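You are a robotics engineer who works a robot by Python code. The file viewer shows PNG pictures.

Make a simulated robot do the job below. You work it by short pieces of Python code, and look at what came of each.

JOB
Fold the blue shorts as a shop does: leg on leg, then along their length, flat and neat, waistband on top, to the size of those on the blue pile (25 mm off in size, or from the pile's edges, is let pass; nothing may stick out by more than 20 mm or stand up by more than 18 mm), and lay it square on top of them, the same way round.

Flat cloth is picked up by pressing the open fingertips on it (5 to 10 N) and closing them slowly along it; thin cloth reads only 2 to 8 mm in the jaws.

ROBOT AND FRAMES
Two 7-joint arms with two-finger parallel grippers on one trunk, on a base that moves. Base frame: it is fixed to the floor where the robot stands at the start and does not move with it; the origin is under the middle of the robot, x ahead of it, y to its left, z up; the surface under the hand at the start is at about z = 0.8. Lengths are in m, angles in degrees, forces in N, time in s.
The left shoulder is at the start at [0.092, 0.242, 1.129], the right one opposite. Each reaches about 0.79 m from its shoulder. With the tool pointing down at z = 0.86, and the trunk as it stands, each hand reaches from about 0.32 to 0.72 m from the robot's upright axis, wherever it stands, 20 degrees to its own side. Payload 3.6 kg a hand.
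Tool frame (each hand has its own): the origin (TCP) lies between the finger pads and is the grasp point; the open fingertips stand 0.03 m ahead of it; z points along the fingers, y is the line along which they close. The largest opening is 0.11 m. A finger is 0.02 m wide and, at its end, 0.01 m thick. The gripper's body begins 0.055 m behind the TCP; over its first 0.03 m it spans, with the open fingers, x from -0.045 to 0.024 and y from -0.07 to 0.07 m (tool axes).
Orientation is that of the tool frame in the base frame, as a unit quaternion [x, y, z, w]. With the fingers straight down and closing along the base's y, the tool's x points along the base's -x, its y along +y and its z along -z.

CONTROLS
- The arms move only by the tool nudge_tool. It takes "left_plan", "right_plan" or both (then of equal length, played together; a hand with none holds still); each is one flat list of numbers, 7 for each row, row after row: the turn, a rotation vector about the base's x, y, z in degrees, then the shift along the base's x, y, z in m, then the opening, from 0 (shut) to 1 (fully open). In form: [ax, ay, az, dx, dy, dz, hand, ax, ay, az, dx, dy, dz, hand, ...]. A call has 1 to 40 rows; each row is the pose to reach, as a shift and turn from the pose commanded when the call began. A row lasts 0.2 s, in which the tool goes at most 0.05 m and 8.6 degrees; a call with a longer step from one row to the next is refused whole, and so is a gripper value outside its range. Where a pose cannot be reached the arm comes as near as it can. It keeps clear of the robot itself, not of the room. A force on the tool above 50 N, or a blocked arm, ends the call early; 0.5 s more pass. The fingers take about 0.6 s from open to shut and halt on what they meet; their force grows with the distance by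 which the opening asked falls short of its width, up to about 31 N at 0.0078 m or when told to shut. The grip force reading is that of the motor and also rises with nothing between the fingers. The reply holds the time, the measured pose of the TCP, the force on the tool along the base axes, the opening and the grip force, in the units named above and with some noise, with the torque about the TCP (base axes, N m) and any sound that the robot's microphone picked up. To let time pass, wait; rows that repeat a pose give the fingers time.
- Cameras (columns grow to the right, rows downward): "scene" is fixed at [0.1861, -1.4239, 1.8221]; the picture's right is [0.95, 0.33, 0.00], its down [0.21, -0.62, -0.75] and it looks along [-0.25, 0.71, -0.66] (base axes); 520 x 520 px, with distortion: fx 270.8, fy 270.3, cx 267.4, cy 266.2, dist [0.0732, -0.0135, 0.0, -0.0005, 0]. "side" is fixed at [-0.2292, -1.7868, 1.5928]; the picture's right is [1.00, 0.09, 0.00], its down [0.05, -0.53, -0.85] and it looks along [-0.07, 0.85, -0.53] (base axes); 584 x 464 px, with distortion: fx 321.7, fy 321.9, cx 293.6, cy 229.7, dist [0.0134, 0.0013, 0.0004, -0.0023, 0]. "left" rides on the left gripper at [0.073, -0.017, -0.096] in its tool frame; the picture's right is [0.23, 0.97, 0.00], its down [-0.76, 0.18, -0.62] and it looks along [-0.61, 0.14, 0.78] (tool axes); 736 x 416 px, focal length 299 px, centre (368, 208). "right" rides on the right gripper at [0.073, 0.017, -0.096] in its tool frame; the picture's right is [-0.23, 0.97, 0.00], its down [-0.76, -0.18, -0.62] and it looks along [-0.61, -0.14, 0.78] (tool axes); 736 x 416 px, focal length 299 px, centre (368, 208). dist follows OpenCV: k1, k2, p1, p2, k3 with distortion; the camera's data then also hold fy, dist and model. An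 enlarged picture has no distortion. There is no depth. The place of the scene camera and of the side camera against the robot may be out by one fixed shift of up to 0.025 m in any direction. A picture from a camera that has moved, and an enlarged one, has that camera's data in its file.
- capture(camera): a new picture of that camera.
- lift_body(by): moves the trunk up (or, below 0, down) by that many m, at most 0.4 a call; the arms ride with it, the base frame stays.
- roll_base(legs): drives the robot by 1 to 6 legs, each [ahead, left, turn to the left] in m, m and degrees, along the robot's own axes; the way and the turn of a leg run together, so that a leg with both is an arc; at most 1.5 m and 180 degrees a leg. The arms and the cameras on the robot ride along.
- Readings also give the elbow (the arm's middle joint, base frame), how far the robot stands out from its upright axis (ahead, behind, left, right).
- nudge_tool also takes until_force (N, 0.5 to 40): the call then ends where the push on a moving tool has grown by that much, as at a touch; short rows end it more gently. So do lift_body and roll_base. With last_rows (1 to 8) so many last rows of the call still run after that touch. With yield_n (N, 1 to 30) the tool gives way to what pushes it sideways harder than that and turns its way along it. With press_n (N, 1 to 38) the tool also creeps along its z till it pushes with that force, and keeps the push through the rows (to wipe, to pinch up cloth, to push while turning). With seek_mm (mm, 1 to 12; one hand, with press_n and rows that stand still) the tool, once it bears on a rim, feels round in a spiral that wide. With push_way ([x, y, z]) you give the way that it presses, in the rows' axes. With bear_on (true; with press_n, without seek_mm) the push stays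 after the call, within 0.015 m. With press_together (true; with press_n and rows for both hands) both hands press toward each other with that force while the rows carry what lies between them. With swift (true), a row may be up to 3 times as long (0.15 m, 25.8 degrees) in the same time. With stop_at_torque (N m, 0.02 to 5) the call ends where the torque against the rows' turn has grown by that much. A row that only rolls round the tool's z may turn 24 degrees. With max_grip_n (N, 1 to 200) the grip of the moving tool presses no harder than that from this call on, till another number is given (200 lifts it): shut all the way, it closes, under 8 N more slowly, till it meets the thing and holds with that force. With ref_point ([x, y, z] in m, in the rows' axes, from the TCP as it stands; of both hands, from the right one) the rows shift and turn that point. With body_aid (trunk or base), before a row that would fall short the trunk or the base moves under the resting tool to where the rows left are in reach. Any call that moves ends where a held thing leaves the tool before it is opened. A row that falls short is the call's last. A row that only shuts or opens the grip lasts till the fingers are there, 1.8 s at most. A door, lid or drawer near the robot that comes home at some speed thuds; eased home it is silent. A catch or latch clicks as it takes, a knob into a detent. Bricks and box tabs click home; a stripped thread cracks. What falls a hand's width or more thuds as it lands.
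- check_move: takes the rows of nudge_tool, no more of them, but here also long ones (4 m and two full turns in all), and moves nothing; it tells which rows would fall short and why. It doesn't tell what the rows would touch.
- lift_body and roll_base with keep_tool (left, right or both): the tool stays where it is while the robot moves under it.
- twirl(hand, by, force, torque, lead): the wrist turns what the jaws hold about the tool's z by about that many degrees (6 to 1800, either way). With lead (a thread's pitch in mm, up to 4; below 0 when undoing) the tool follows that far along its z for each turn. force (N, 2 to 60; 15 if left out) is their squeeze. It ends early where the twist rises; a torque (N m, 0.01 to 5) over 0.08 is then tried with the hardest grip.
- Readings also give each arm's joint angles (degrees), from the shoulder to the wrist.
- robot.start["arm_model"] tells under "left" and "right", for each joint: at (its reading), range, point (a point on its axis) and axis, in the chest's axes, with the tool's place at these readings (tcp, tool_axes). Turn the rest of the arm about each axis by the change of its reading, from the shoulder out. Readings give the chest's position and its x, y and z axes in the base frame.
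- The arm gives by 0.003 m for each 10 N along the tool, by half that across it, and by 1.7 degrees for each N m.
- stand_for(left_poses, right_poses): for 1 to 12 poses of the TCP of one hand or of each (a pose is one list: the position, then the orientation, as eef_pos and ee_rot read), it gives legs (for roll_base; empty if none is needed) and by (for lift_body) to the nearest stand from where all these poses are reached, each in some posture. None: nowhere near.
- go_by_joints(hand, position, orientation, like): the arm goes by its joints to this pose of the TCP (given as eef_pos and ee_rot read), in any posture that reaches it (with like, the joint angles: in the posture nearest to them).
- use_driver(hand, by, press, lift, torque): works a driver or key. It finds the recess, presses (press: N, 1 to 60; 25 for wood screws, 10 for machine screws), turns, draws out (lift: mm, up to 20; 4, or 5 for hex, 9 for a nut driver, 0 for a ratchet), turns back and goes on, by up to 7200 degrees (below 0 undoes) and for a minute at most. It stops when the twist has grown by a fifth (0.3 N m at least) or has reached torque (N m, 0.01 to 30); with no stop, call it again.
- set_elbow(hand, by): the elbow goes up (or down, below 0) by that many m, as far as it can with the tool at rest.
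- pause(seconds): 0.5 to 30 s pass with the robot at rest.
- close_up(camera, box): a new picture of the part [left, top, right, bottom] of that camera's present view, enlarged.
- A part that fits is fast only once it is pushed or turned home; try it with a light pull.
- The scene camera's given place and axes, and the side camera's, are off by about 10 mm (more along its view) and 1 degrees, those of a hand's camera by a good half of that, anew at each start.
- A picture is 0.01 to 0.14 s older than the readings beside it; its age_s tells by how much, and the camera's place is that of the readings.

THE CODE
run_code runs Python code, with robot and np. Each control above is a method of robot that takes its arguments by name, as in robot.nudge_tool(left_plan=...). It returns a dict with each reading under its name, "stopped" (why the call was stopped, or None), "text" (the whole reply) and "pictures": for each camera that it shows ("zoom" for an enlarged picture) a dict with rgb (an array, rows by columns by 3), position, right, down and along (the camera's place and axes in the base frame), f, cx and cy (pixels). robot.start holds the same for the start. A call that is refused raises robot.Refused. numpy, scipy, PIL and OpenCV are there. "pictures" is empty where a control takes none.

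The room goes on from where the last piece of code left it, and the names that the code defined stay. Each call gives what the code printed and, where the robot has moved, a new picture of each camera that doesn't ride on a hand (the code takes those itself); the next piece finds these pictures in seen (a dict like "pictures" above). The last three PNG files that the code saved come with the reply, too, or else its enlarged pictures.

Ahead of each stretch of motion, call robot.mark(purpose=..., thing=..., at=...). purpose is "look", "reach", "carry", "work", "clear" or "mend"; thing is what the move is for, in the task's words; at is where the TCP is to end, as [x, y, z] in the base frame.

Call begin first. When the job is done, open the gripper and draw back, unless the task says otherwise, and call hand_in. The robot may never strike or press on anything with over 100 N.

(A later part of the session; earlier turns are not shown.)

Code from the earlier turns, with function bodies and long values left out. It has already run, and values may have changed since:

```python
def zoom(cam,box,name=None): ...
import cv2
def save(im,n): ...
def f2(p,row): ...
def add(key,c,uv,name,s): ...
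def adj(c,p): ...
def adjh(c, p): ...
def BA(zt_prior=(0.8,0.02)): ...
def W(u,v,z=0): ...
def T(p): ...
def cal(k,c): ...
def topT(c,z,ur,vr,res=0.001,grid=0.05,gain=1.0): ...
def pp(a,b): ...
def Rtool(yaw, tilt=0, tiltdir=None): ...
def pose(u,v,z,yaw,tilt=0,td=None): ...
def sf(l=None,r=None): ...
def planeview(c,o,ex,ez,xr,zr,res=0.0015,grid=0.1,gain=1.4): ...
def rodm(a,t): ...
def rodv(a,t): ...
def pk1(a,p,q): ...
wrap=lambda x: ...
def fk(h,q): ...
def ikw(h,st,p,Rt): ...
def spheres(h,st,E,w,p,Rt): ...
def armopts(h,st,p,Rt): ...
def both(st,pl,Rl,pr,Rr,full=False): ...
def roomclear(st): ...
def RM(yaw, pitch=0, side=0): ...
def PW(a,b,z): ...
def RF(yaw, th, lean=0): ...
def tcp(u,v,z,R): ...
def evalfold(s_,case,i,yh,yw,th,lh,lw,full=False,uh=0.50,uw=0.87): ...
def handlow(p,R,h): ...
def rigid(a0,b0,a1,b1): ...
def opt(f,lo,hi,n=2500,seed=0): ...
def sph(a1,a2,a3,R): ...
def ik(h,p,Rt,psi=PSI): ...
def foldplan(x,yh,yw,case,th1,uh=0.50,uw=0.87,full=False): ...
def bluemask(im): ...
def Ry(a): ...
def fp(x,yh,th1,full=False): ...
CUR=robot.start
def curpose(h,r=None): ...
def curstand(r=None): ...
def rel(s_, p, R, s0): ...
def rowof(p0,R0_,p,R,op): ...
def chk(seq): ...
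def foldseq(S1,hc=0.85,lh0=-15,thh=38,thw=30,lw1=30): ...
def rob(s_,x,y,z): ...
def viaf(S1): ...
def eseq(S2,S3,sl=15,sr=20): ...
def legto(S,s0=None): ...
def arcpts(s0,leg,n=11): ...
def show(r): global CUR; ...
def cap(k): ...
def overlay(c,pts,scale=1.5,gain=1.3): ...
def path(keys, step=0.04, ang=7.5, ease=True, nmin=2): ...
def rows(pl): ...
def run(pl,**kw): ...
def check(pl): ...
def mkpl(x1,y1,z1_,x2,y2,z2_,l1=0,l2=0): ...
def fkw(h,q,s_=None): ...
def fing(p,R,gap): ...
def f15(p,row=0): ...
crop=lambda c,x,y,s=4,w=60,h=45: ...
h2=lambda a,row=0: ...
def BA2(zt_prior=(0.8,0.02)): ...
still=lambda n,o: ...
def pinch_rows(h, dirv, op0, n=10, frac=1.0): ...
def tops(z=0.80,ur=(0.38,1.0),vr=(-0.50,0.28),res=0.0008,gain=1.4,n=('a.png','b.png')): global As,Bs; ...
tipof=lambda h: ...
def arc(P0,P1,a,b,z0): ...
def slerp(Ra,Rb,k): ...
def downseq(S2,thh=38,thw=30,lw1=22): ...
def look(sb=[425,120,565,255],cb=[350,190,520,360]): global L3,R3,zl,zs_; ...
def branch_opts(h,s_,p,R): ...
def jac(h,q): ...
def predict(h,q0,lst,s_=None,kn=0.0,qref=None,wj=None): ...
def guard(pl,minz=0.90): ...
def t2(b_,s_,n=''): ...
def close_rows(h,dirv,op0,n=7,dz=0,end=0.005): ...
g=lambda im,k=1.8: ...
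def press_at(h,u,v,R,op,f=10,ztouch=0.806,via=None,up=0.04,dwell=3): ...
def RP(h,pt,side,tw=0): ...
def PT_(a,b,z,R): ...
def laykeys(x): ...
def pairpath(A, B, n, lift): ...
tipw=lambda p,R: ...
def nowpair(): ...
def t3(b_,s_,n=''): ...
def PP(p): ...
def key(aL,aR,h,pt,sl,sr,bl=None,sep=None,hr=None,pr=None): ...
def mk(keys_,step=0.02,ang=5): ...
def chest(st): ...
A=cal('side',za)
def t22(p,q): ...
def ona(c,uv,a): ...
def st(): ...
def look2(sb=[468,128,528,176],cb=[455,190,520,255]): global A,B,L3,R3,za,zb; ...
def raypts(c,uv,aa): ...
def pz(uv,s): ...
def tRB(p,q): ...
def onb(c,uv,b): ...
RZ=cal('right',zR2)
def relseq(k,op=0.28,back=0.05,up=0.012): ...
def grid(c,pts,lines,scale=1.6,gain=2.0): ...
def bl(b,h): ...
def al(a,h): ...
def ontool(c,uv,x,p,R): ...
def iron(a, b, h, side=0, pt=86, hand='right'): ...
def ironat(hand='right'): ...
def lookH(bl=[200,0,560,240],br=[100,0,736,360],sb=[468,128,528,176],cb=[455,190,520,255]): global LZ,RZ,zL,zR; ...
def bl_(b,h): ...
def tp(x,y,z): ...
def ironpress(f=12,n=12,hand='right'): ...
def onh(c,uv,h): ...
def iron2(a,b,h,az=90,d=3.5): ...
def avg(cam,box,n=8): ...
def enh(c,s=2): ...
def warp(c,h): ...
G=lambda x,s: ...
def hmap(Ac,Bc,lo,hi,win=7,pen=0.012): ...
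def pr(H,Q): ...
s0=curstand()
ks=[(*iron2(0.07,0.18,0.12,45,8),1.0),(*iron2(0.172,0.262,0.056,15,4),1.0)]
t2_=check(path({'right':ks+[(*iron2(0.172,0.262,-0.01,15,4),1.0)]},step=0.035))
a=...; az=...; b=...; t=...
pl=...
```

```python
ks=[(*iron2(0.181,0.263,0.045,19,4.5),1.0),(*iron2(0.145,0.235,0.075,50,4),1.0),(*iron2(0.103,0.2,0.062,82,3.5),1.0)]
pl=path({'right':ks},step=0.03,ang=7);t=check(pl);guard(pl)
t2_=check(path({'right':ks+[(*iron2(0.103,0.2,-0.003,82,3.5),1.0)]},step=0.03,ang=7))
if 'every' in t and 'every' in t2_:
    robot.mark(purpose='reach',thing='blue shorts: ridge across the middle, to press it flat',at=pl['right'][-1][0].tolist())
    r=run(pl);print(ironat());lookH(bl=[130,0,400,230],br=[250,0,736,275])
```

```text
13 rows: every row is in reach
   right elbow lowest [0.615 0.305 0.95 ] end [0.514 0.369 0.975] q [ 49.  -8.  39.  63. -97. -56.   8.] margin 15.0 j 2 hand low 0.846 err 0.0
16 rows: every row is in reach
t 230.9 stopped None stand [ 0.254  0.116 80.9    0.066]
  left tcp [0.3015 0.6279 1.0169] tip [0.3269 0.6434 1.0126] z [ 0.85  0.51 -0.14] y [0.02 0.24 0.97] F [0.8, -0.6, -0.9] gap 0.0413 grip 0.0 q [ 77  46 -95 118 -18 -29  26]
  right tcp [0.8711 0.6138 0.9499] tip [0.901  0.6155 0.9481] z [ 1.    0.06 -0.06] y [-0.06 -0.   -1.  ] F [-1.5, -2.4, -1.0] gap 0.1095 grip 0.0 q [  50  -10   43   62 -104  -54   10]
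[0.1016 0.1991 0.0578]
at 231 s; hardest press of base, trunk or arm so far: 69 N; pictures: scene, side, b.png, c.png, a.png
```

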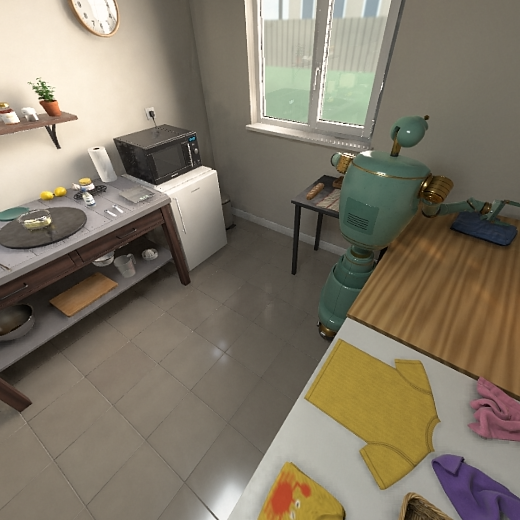

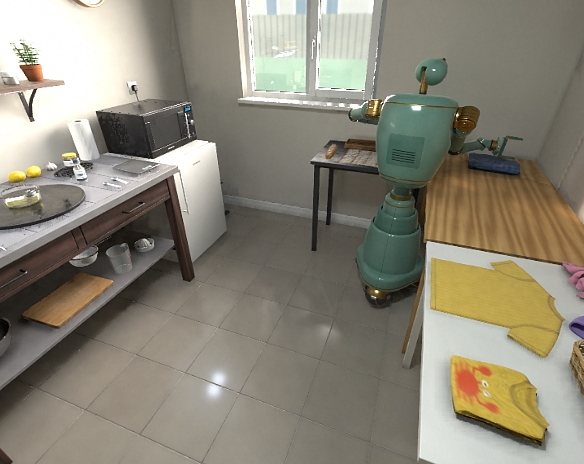

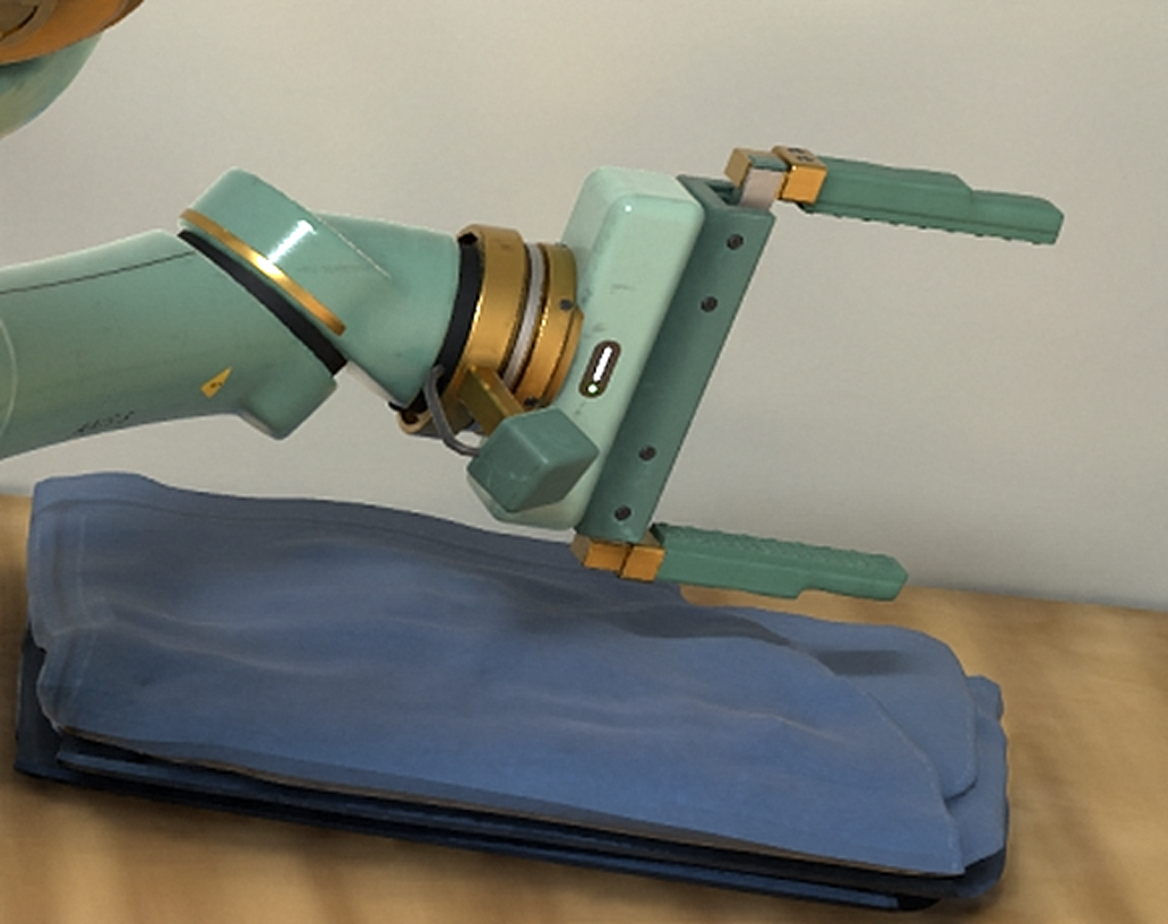

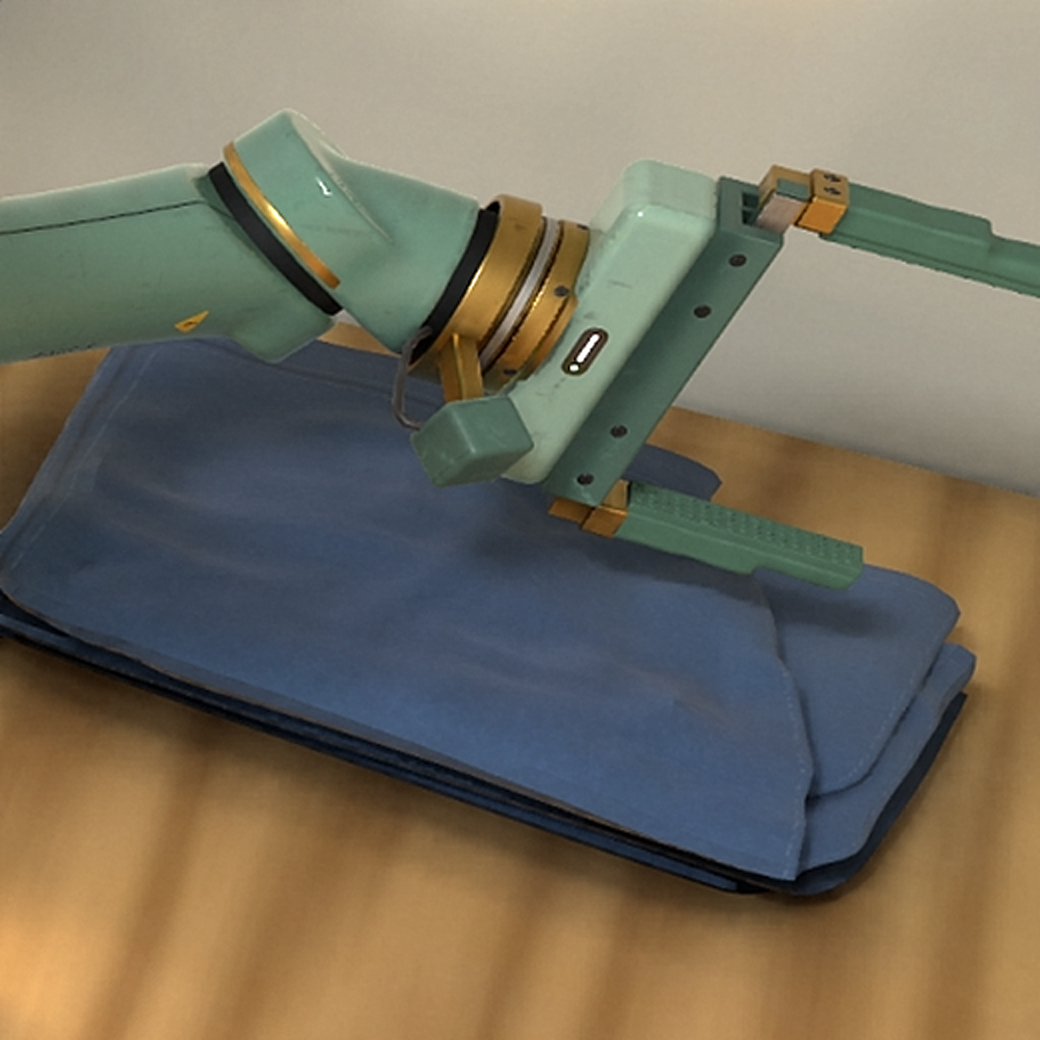

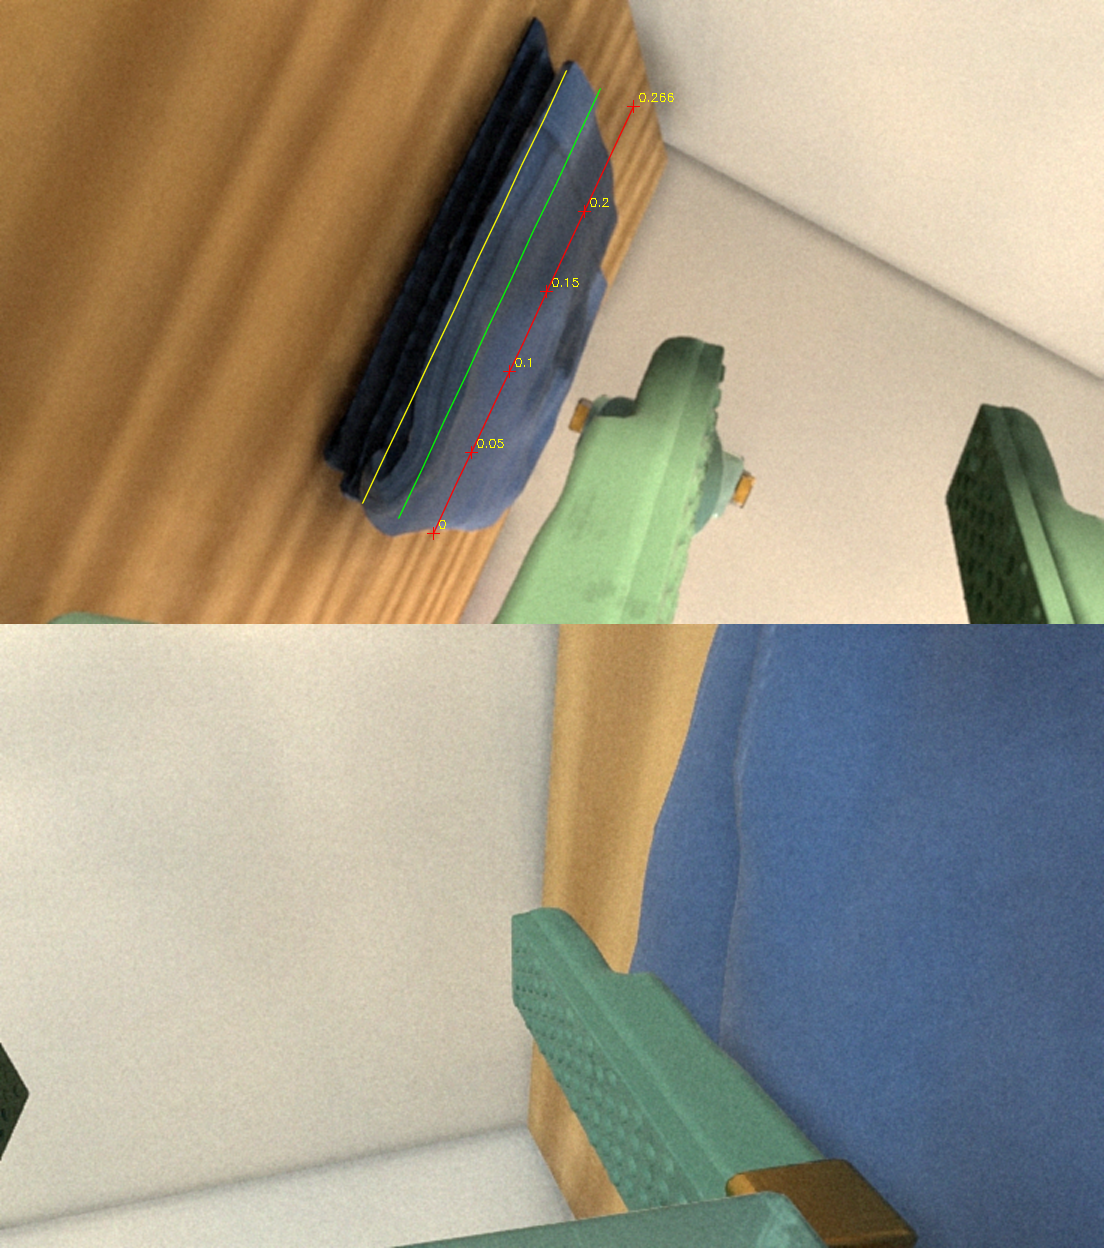

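```python
A8=avg('side',[467,140,525,180]);B8=avg('scene',[450,200,520,255])
H2,Q2=hmap(A8,B8,-0.005,0.042);pr(H2,Q2)
save(enh(B8),'b.png')
```

```text
b        0    2    4    5    7    9   11   13   14   16   18   20   22   23   25   27   29
0.270    .    .    .    7    .    .    .    .    .    .    .    .    .    .    .    .    .
0.255    .    .   -4    .   -4   -5    .    .    .    .    .    .    .    .    .    .    .
0.240    .    1   -1   -1    3    .    .    .    .    .    .    .    .    .    .   -2    .
0.225   10   10    8    3    .   -2    .    .    .    .    .    .    .    .    .    5    .
0.210   15   14   14    0    .    2    2    .    .    .    .    .    .    .    9   10    .
0.195   16   17   20   21   23   24    .    .    .    .    .    .    .    .    4   10    5
0.180   16   16    7   23   23   21   18   14    .   -3    .    .    .    .   11   10    7
0.165   15   14   14   11   24   24   23   21   10    2    5    8    .    .    9   11    8
0.150   16   17   17   14   27   26   26   25   15   10   12   11    .    .   13   12   11
0.135   16   14   16   18   22   25   27   26   11   17   20   22   23   22    .   15    7
0.120   17   20   21   21   23   25   27   26   18   22   24   25   24   25    .   17    7
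0.105   19   22   21   20   21   27   27   26   25   25   24   27   27   27    .   16    8
0.090   21   22   20   20   22   24   27   27   28   27   23   21   28   29   23   16    7
0.075   30   23   21   20   21   23   23   24   25   21   20   22   21   25   24   17    8
0.060   34   24   23   22   20   20   21   22   22   21   21   22   23   23   24   17    8
0.045   35   24   23   22   20   20   21   22   22   21   22   22   23   21   23   17    8
0.030   40    .   21   21   19   19   20   19   21   21   21   23   22   22   22   12    .
0.015    .   11   19   21   19   19   19   19   21   20   21   19   20   15   13   10    .
0.000    .   11   15   16    9    8    7    6    5    4   10   15   14   13   12   10    .
at 231 s; hardest press of base, trunk or arm so far: 69 N; pictures: b.png
```

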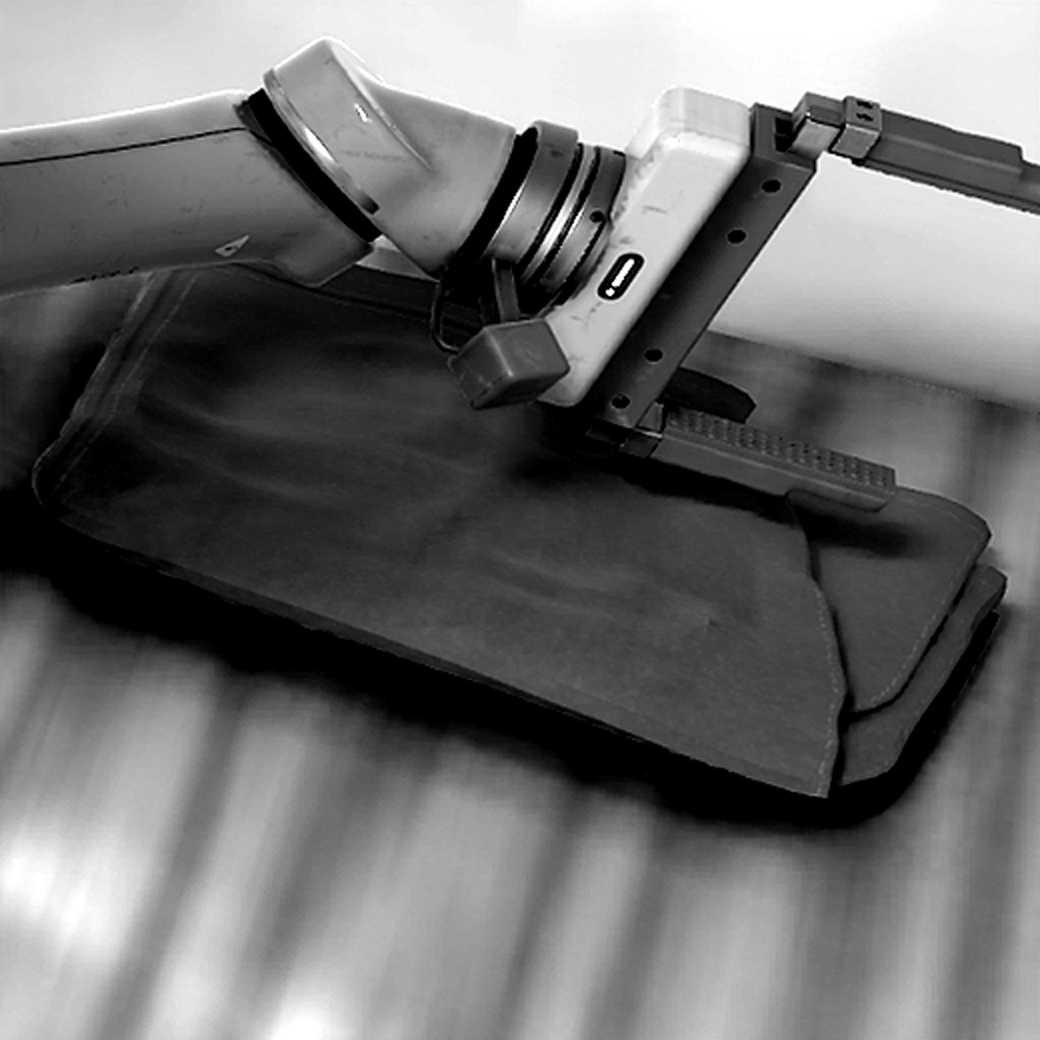

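```python
pl=path({'right':[(*iron2(0.098,0.193,0.032,84,3.5),1.0)]},step=0.012)
robot.mark(purpose='work',thing='blue shorts: press the ridge flat',at=iron2(0.098,0.193,0.008,84,3.5)[0].tolist())
r=run(pl);r=ironpress(8,13);lookH(bl=[130,0,400,230],br=[250,0,736,275])
ks=[(*iron2(0.098,0.193,0.05,84,3.5),1.0),(*iron2(0.06,0.17,0.12,76,7),1.0),(*iron2(-0.05,0.11,0.23,62,14),1.0)]
pl=path({'right':ks},step=0.035,ang=7);t=check(pl);guard(pl)
```

```text
t 232.0 stopped None stand [ 0.254  0.116 80.9    0.066]
  left tcp [0.3015 0.6279 1.0168] tip [0.3269 0.6434 1.0125] z [ 0.85  0.51 -0.14] y [0.02 0.24 0.97] F [0.7, -0.8, -0.8] gap 0.0413 grip 0.0 q [ 77  46 -95 118 -18 -29  26]
  right tcp [0.8651 0.6101 0.9242] tip [0.8951 0.6109 0.9225] z [ 1.    0.03 -0.06] y [-0.06 -0.   -1.  ] F [-1.6, -2.3, -1.1] gap 0.1095 grip 0.0 q [  50   -9   43   56 -105  -59   18]
t 234.9 stopped None stand [ 0.254  0.116 80.9    0.066]
  left tcp [0.3009 0.6275 1.0169] tip [0.3262 0.643  1.0126] z [ 0.85  0.51 -0.14] y [0.02 0.24 0.97] F [0.7, -0.7, -0.8] gap 0.0413 grip 0.1 q [ 77  46 -95 118 -18 -29  26]
  right tcp [0.8654 0.61   0.9083] tip [0.8953 0.6108 0.9065] z [ 1.    0.03 -0.06] y [-0.06 -0.   -1.  ] F [-1.4, -2.3, 6.3] gap 0.1085 grip 0.0 q [  50   -7   42   52 -106  -61   22]
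iron [0.0981 0.1937 0.0162]
9 rows: every row is in reach
   right elbow lowest [0.424 0.334 0.958] end [0.424 0.334 0.958] q [ 39. -23.  30. 135. -26. -74. -77.] margin 0.0 j 2 hand low 0.862 err 0.0381
at 235 s; hardest press of base, trunk or arm so far: 69 N; pictures: scene, side, b.png, c.png, a.png
```

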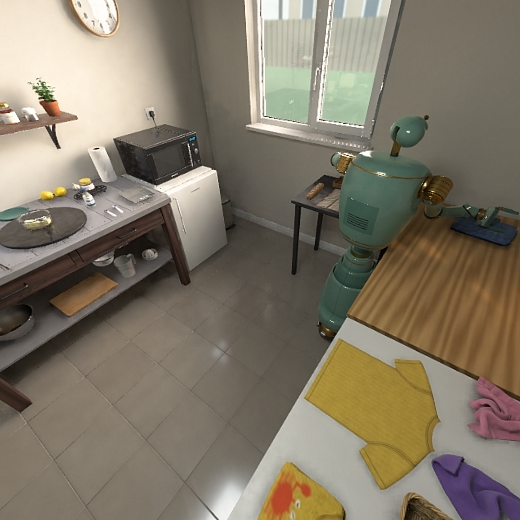

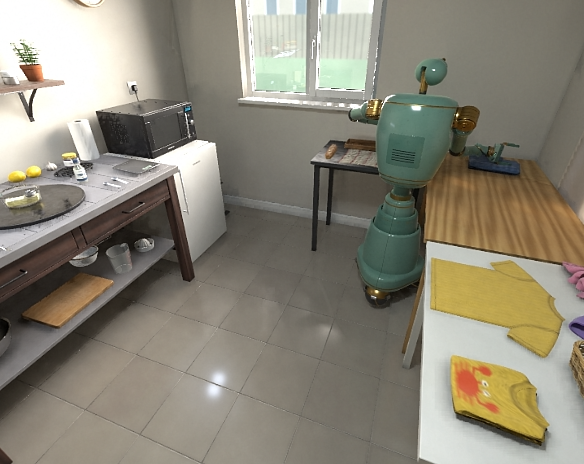

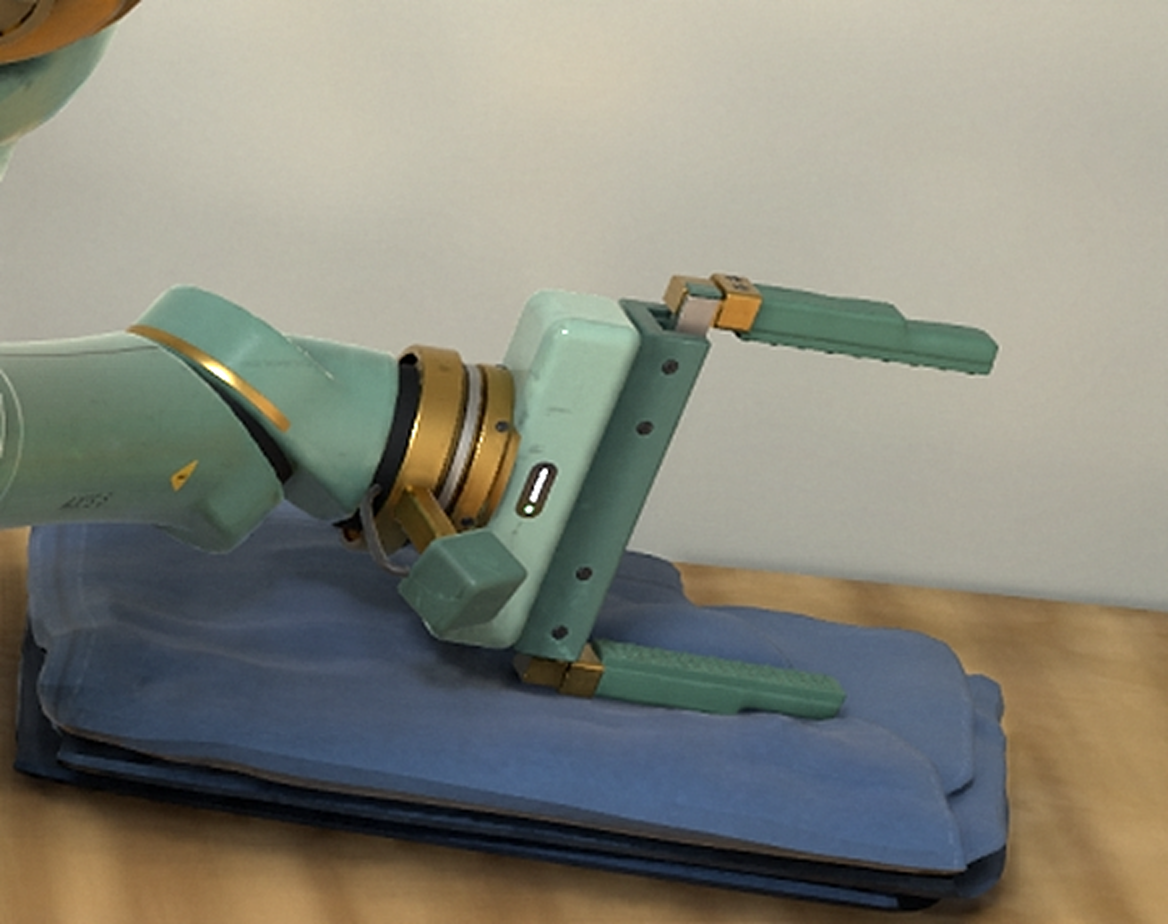

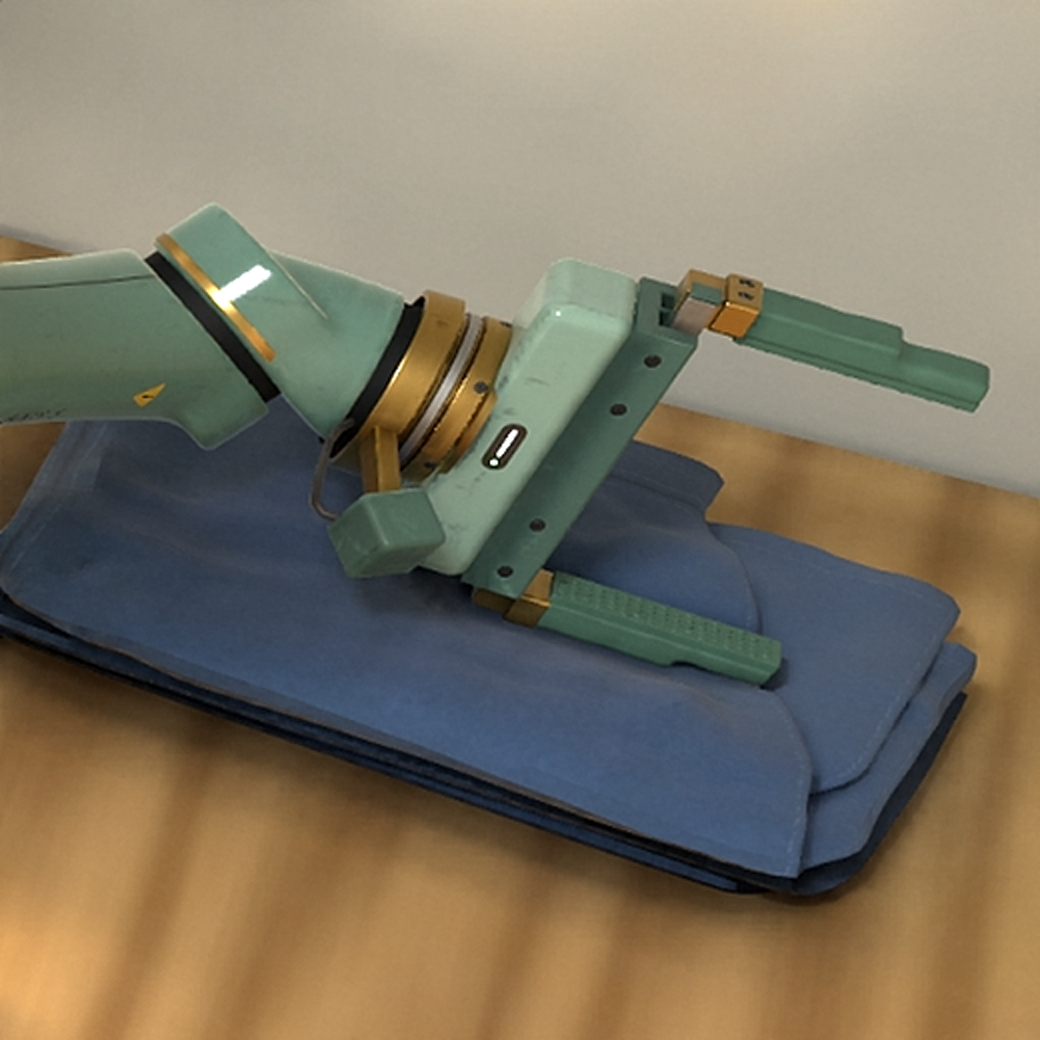

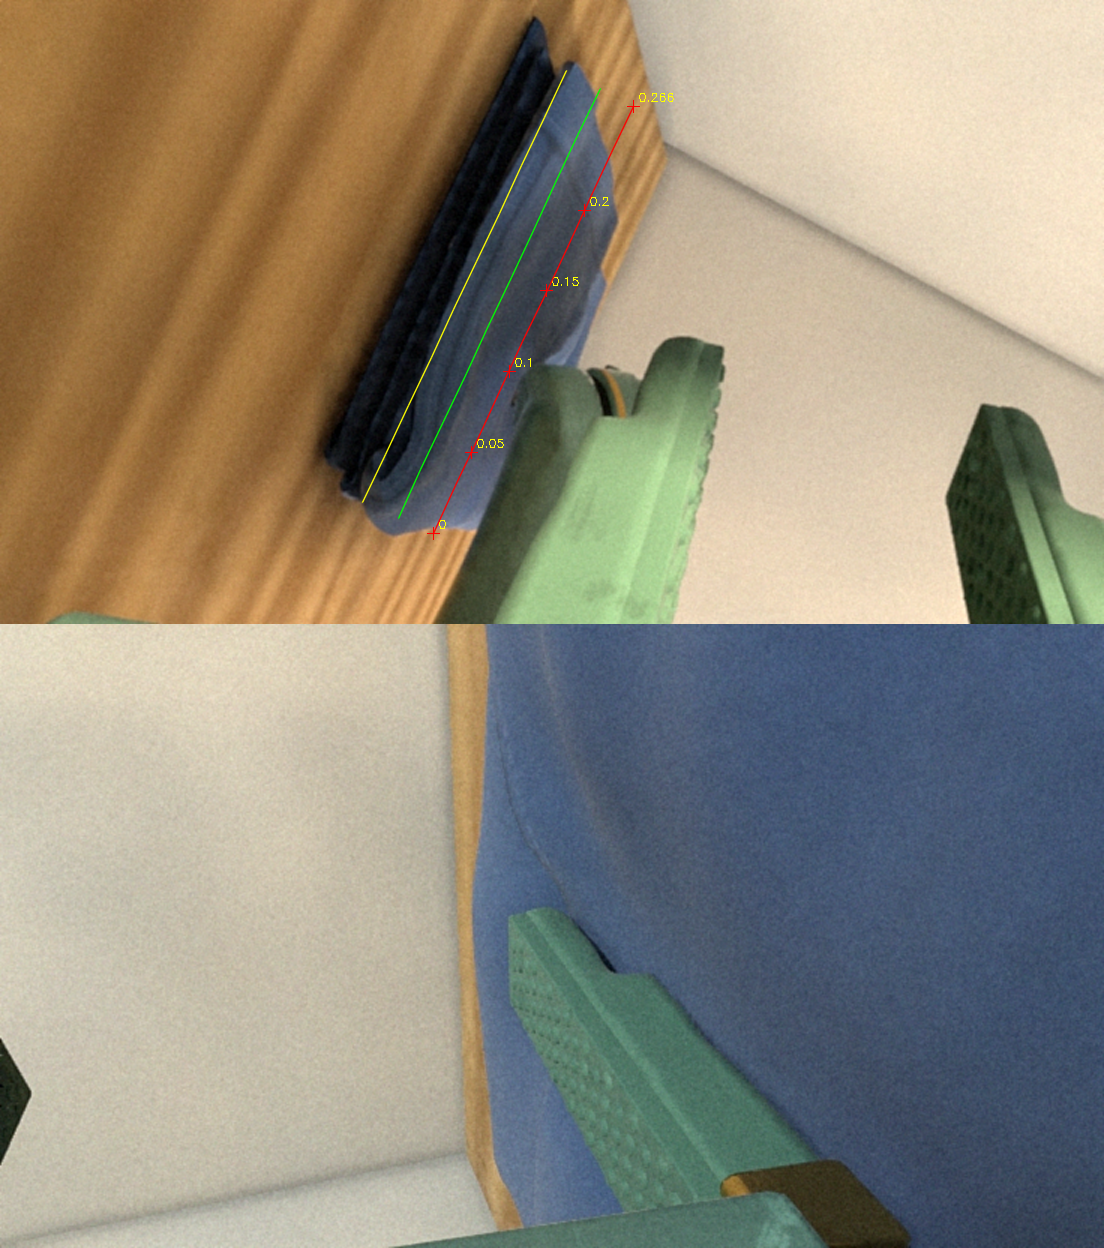

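```python
pLc,RLc=curpose('left')
best=None
for end in((0.0,0.2,0.26,55,10),(0.03,0.22,0.27,50,8),(0.05,0.2,0.27,60,8)):
    ks=[(*iron2(0.098,0.193,0.055,84,3.5),1.0),(*iron2(0.075,0.2,0.14,72,6),1.0),(*iron2(*end),1.0)]
    pl=path({'right':ks,'left':[(pLc,RLc,o_) for o_ in(0.5,0.8,1.0)]},step=0.035,ang=7);print(end);t=check(pl);guard({'right':pl['right']})
    o_=predict('right',CUR['right_joint angles'],pl['right'])
    if 'every' in t and max(x[2] for x in o_)<0.002: best=pl;break
if best:
    robot.mark(purpose='clear',thing='blue shorts on the blue pile',at=best['right'][-1][0].tolist())
    r=run(best);st();lookH(bl=[130,0,400,230],br=[250,0,736,275])
```

```text
(0.0, 0.2, 0.26, 55, 10)
9 rows: every row is in reach
   right elbow lowest [0.51  0.371 0.977] end [0.481 0.394 1.005] q [ 56. -15.  47. 121.  -9. -67. -97.] margin 2.0 j 2 hand low 0.861 err 0.0
t 237.4 stopped None stand [ 0.254  0.116 80.9    0.066]
  left tcp [0.3015 0.6286 1.017 ] tip [0.3269 0.6439 1.0126] z [ 0.85  0.51 -0.15] y [0.02 0.25 0.97] F [0.9, -0.8, -1.0] gap 0.1099 grip 0.1 q [ 77  46 -95 118 -18 -29  26]
  right tcp [0.8683 0.5237 1.1464] tip [0.8938 0.5386 1.1412] z [ 0.85  0.5  -0.17] y [-0.15 -0.09 -0.98] F [-0.7, -2.1, -0.9] gap 0.1095 grip 0.1 q [ 49  -9  39 120  -9 -72 -84]
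left [ 0.0914 -0.3293  0.1896] [0.0, 0.493, 1.109]
right [0.0308 0.2441 0.3182] [0.5921, 0.2108, 0.976]
at 237 s; hardest press of base, trunk or arm so far: 69 N; pictures: scene, side, b.png, c.png, a.png
```

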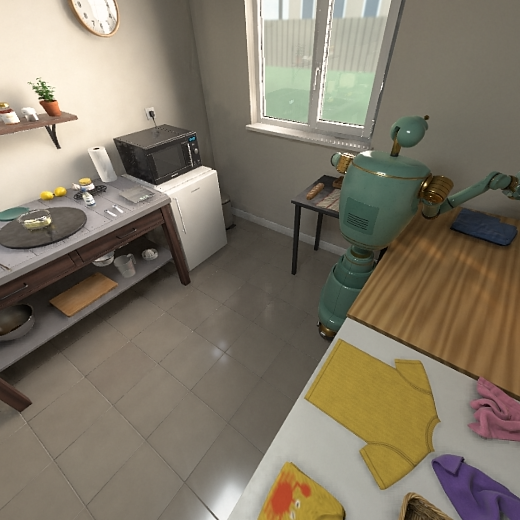

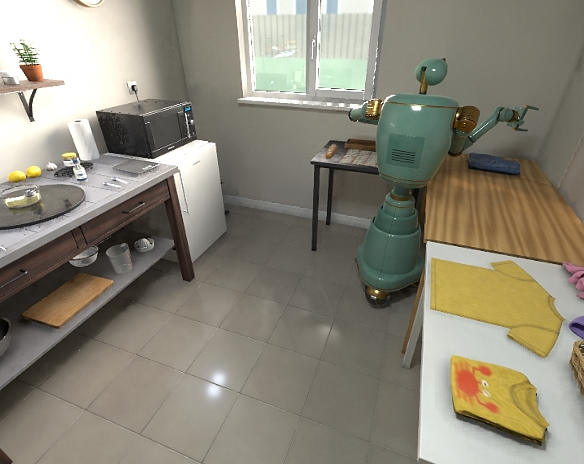

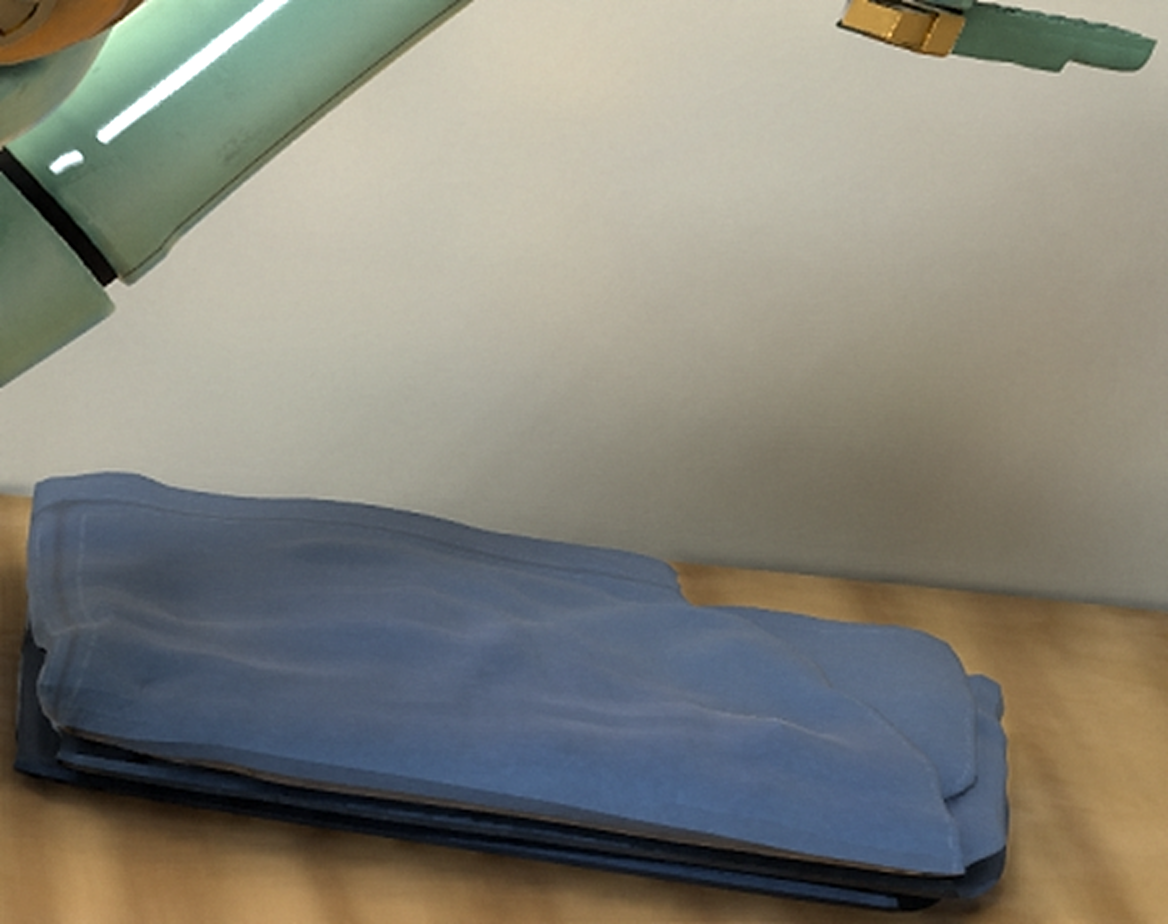

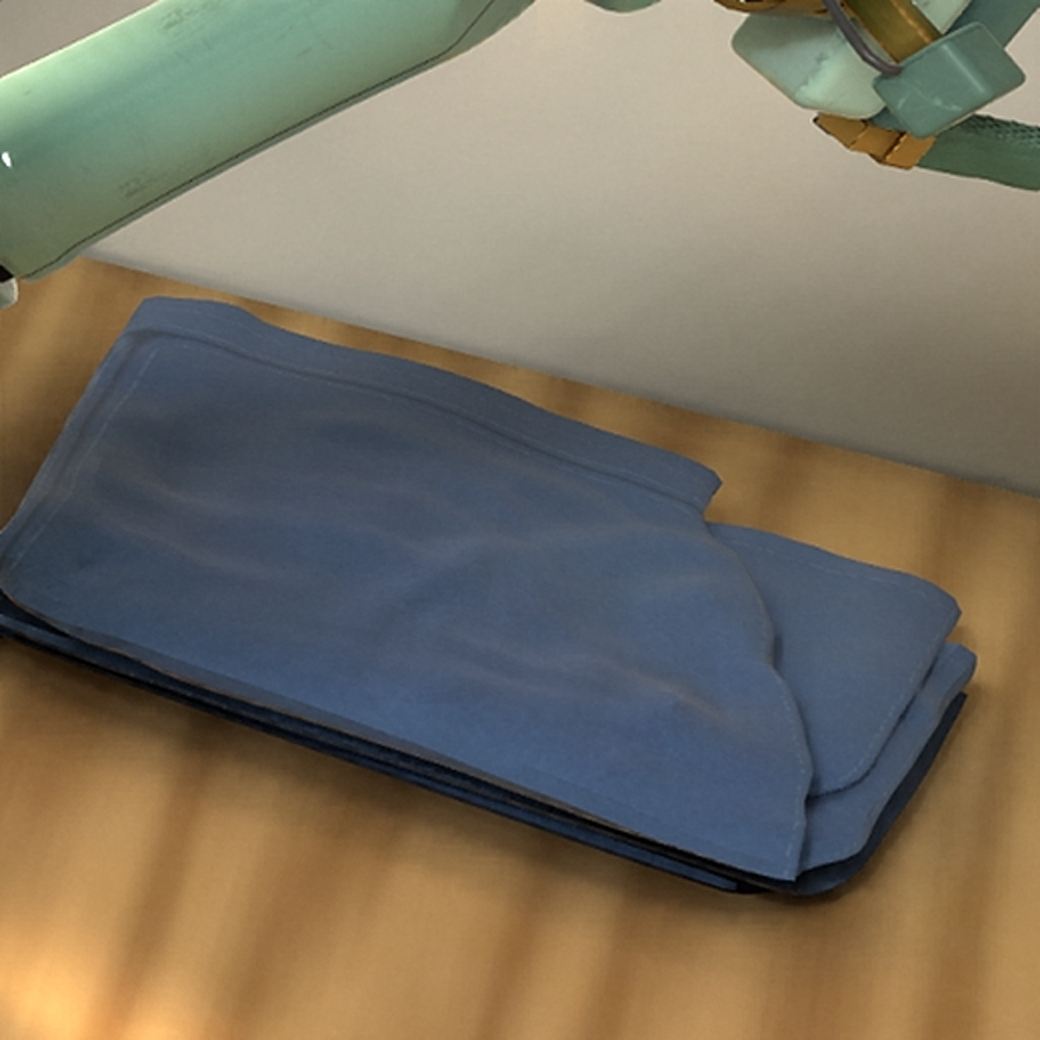

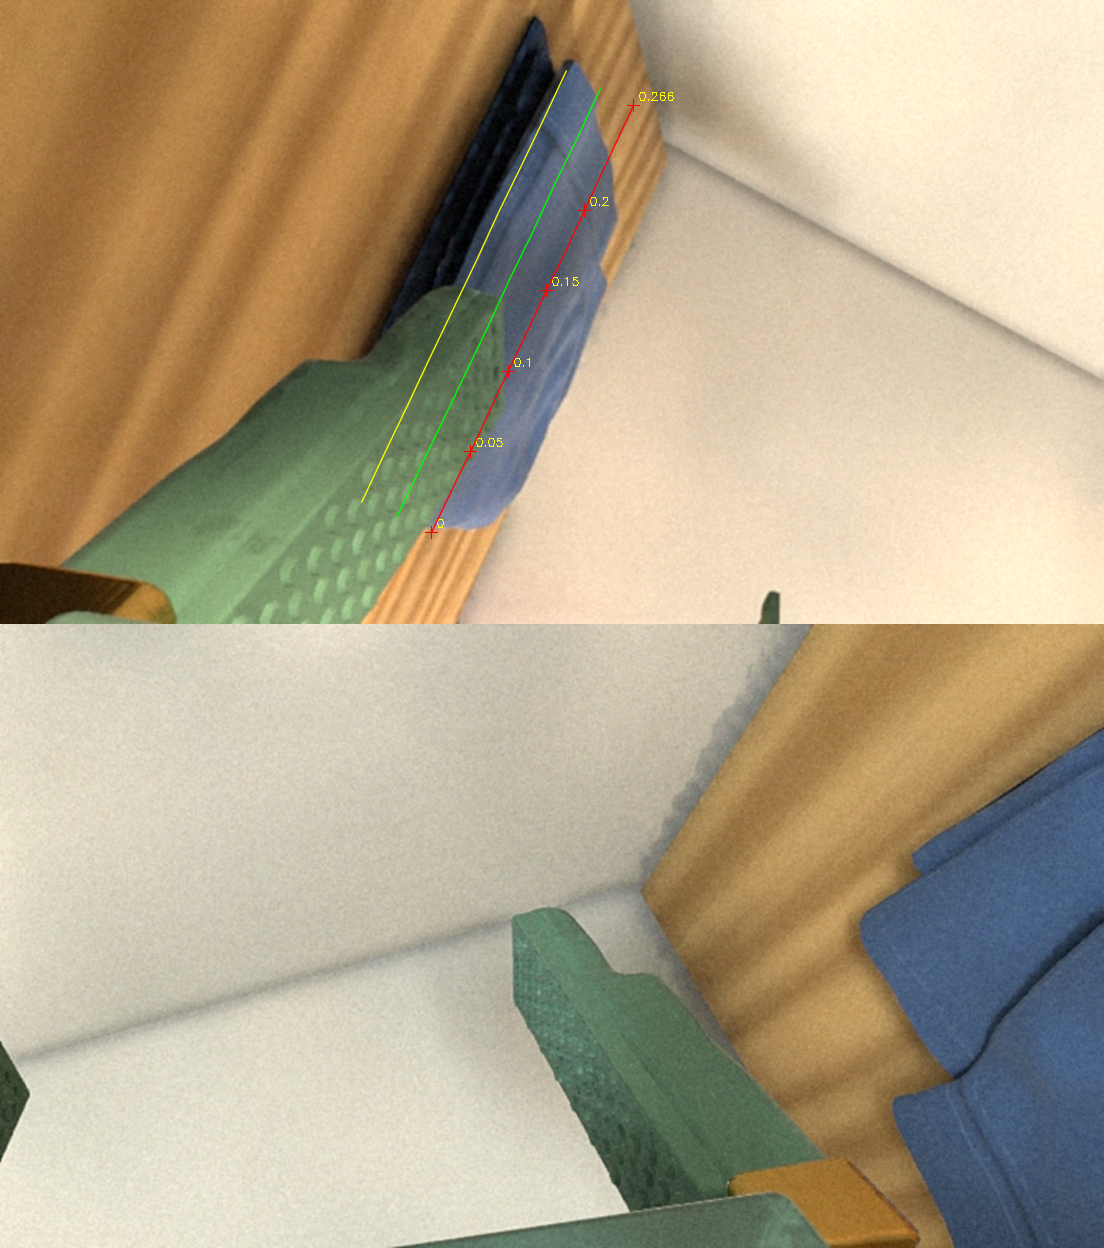

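```python
A8=avg('side',[467,140,525,180]);B8=avg('scene',[450,200,520,255])
H3,Q3=hmap(A8,B8,-0.005,0.042);pr(H3,Q3)
for n,(p_,q_) in dict(wb_c=((36,484),(143,299)),wb_o=((678,572),(721,483)),foldc=((962,873),(796,880)),hem_up=((968,675),(961,612)),hem_lo=((1002,690),(976,658)),notch=((45,648),(3,527))).items():
    print(n,t22(p_,q_))
print('centre edge',[ona(A,uv,a).tolist() for uv,a in(((28,590),0.12),((33,500),0.24),((38,690),0.02))])
print('outer edge',[ona(A,uv,a).tolist() for uv,a in(((1006,740),0.12),((1003,845),0.02))])
s0_=robot.start['pictures'];n1=cap('scene');n2=cap('side')
top_=np.hstack([s0_['scene']['rgb'],n1['rgb']]);save(top_,'a.png')
save(np.hstack([s0_['side']['rgb'],n2['rgb']]),'b.png')
zz=zoom('side',[440,115,560,200]);save(cv2.resize(g(zz['rgb'],1.3),None,fx=1.7,fy=1.7,interpolation=cv2.INTER_CUBIC),'c.png')
```

```text
b        0    2    4    5    7    9   11   13   14   16   18   20   22   23   25   27   29
0.270    .    .    6    8   10   11    .    .    .    .    5    .    .    .    .    .    .
0.255   15   18   17   16   17    .   19   17    .   14   14    .    .    .    .    .    .
0.240   17   18   18   18   20   21   21    .   17   16   16   15    .   -1    .   -4   -5
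0.225   16   18   18   18   20   21   21   19   17   16   16   15    5    7    7    .   -3
0.210   16   18   18   18   21   22   21   19   17   16   16   15    .    8    9    9    2
0.195   16   17   18   19   23   24   22   20   19   17   16   17   17    .    9   10    5
0.180   16   16   14   23   23   24   24   22   21   17   17   19   19   20   12   13    6
0.165   16   16   18    .   24   25   25   24   22   19   19   19   20    .   18   18    7
0.150   16   16   15   11   23   25   26   25   21   20   20   19   21   20   20   14   11
0.135   16   17   16   16   24   25   26   25   22   22   21   21   21   20   17   16    7
0.120   17   19   21   19   22   25   26   25   23   24   24   23   23   20   18   16    7
0.105   18   20   19   18   22   26   26   25   23   22   26   28   24   22   21   15    9
0.090   22   22   19   19   22   26   26   25   23   23   18   18   22   23   21   16    7
0.075   29   24   21   20   20   23   23   23   23   21   19   19   21   22   22   16    8
0.060   29   25   22   22   20   20   22   22   21   21   20   20   22   22   22   17    8
0.045   24   24   23   22   20   20   20   21   21   20   21   21   23   22   22   18    8
0.030   26   25   23   22   20   20   20   19   21   20   21   22   23   22   22   11    .
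0.015   27   27   19   19   20   20   19   19   20   20   21   19   20   16   13   10    .
0.000   29   31   15   10    9    8    7    6    5    4   10   10   14   12   13   10    .
wb_c (array([ 0.261, -0.01 ,  0.012]), array([0.0005, 0.0005]))
wb_o (array([0.247, 0.201, 0.012]), array([0.0002, 0.0002]))
foldc (array([-0.009,  0.27 ,  0.   ]), array([0.0001, 0.0001]))
hem_up (array([ 0.234,  0.294, -0.006]), array([0.0037, 0.0037]))
hem_lo (array([0.184, 0.299, 0.004]), array([0.0009, 0.0009]))
notch (array([ 0.011, -0.009,  0.027]), array([0.0014, 0.0014]))
centre edge [[0.12, -0.012, 0.014], [0.24, -0.01, 0.012], [0.02, -0.007, 0.01]]
outer edge [[0.12, 0.293, 0.006], [0.02, 0.284, 0.002]]
at 237 s; hardest press of base, trunk or arm so far: 69 N; pictures: a.png, b.png, c.png
```

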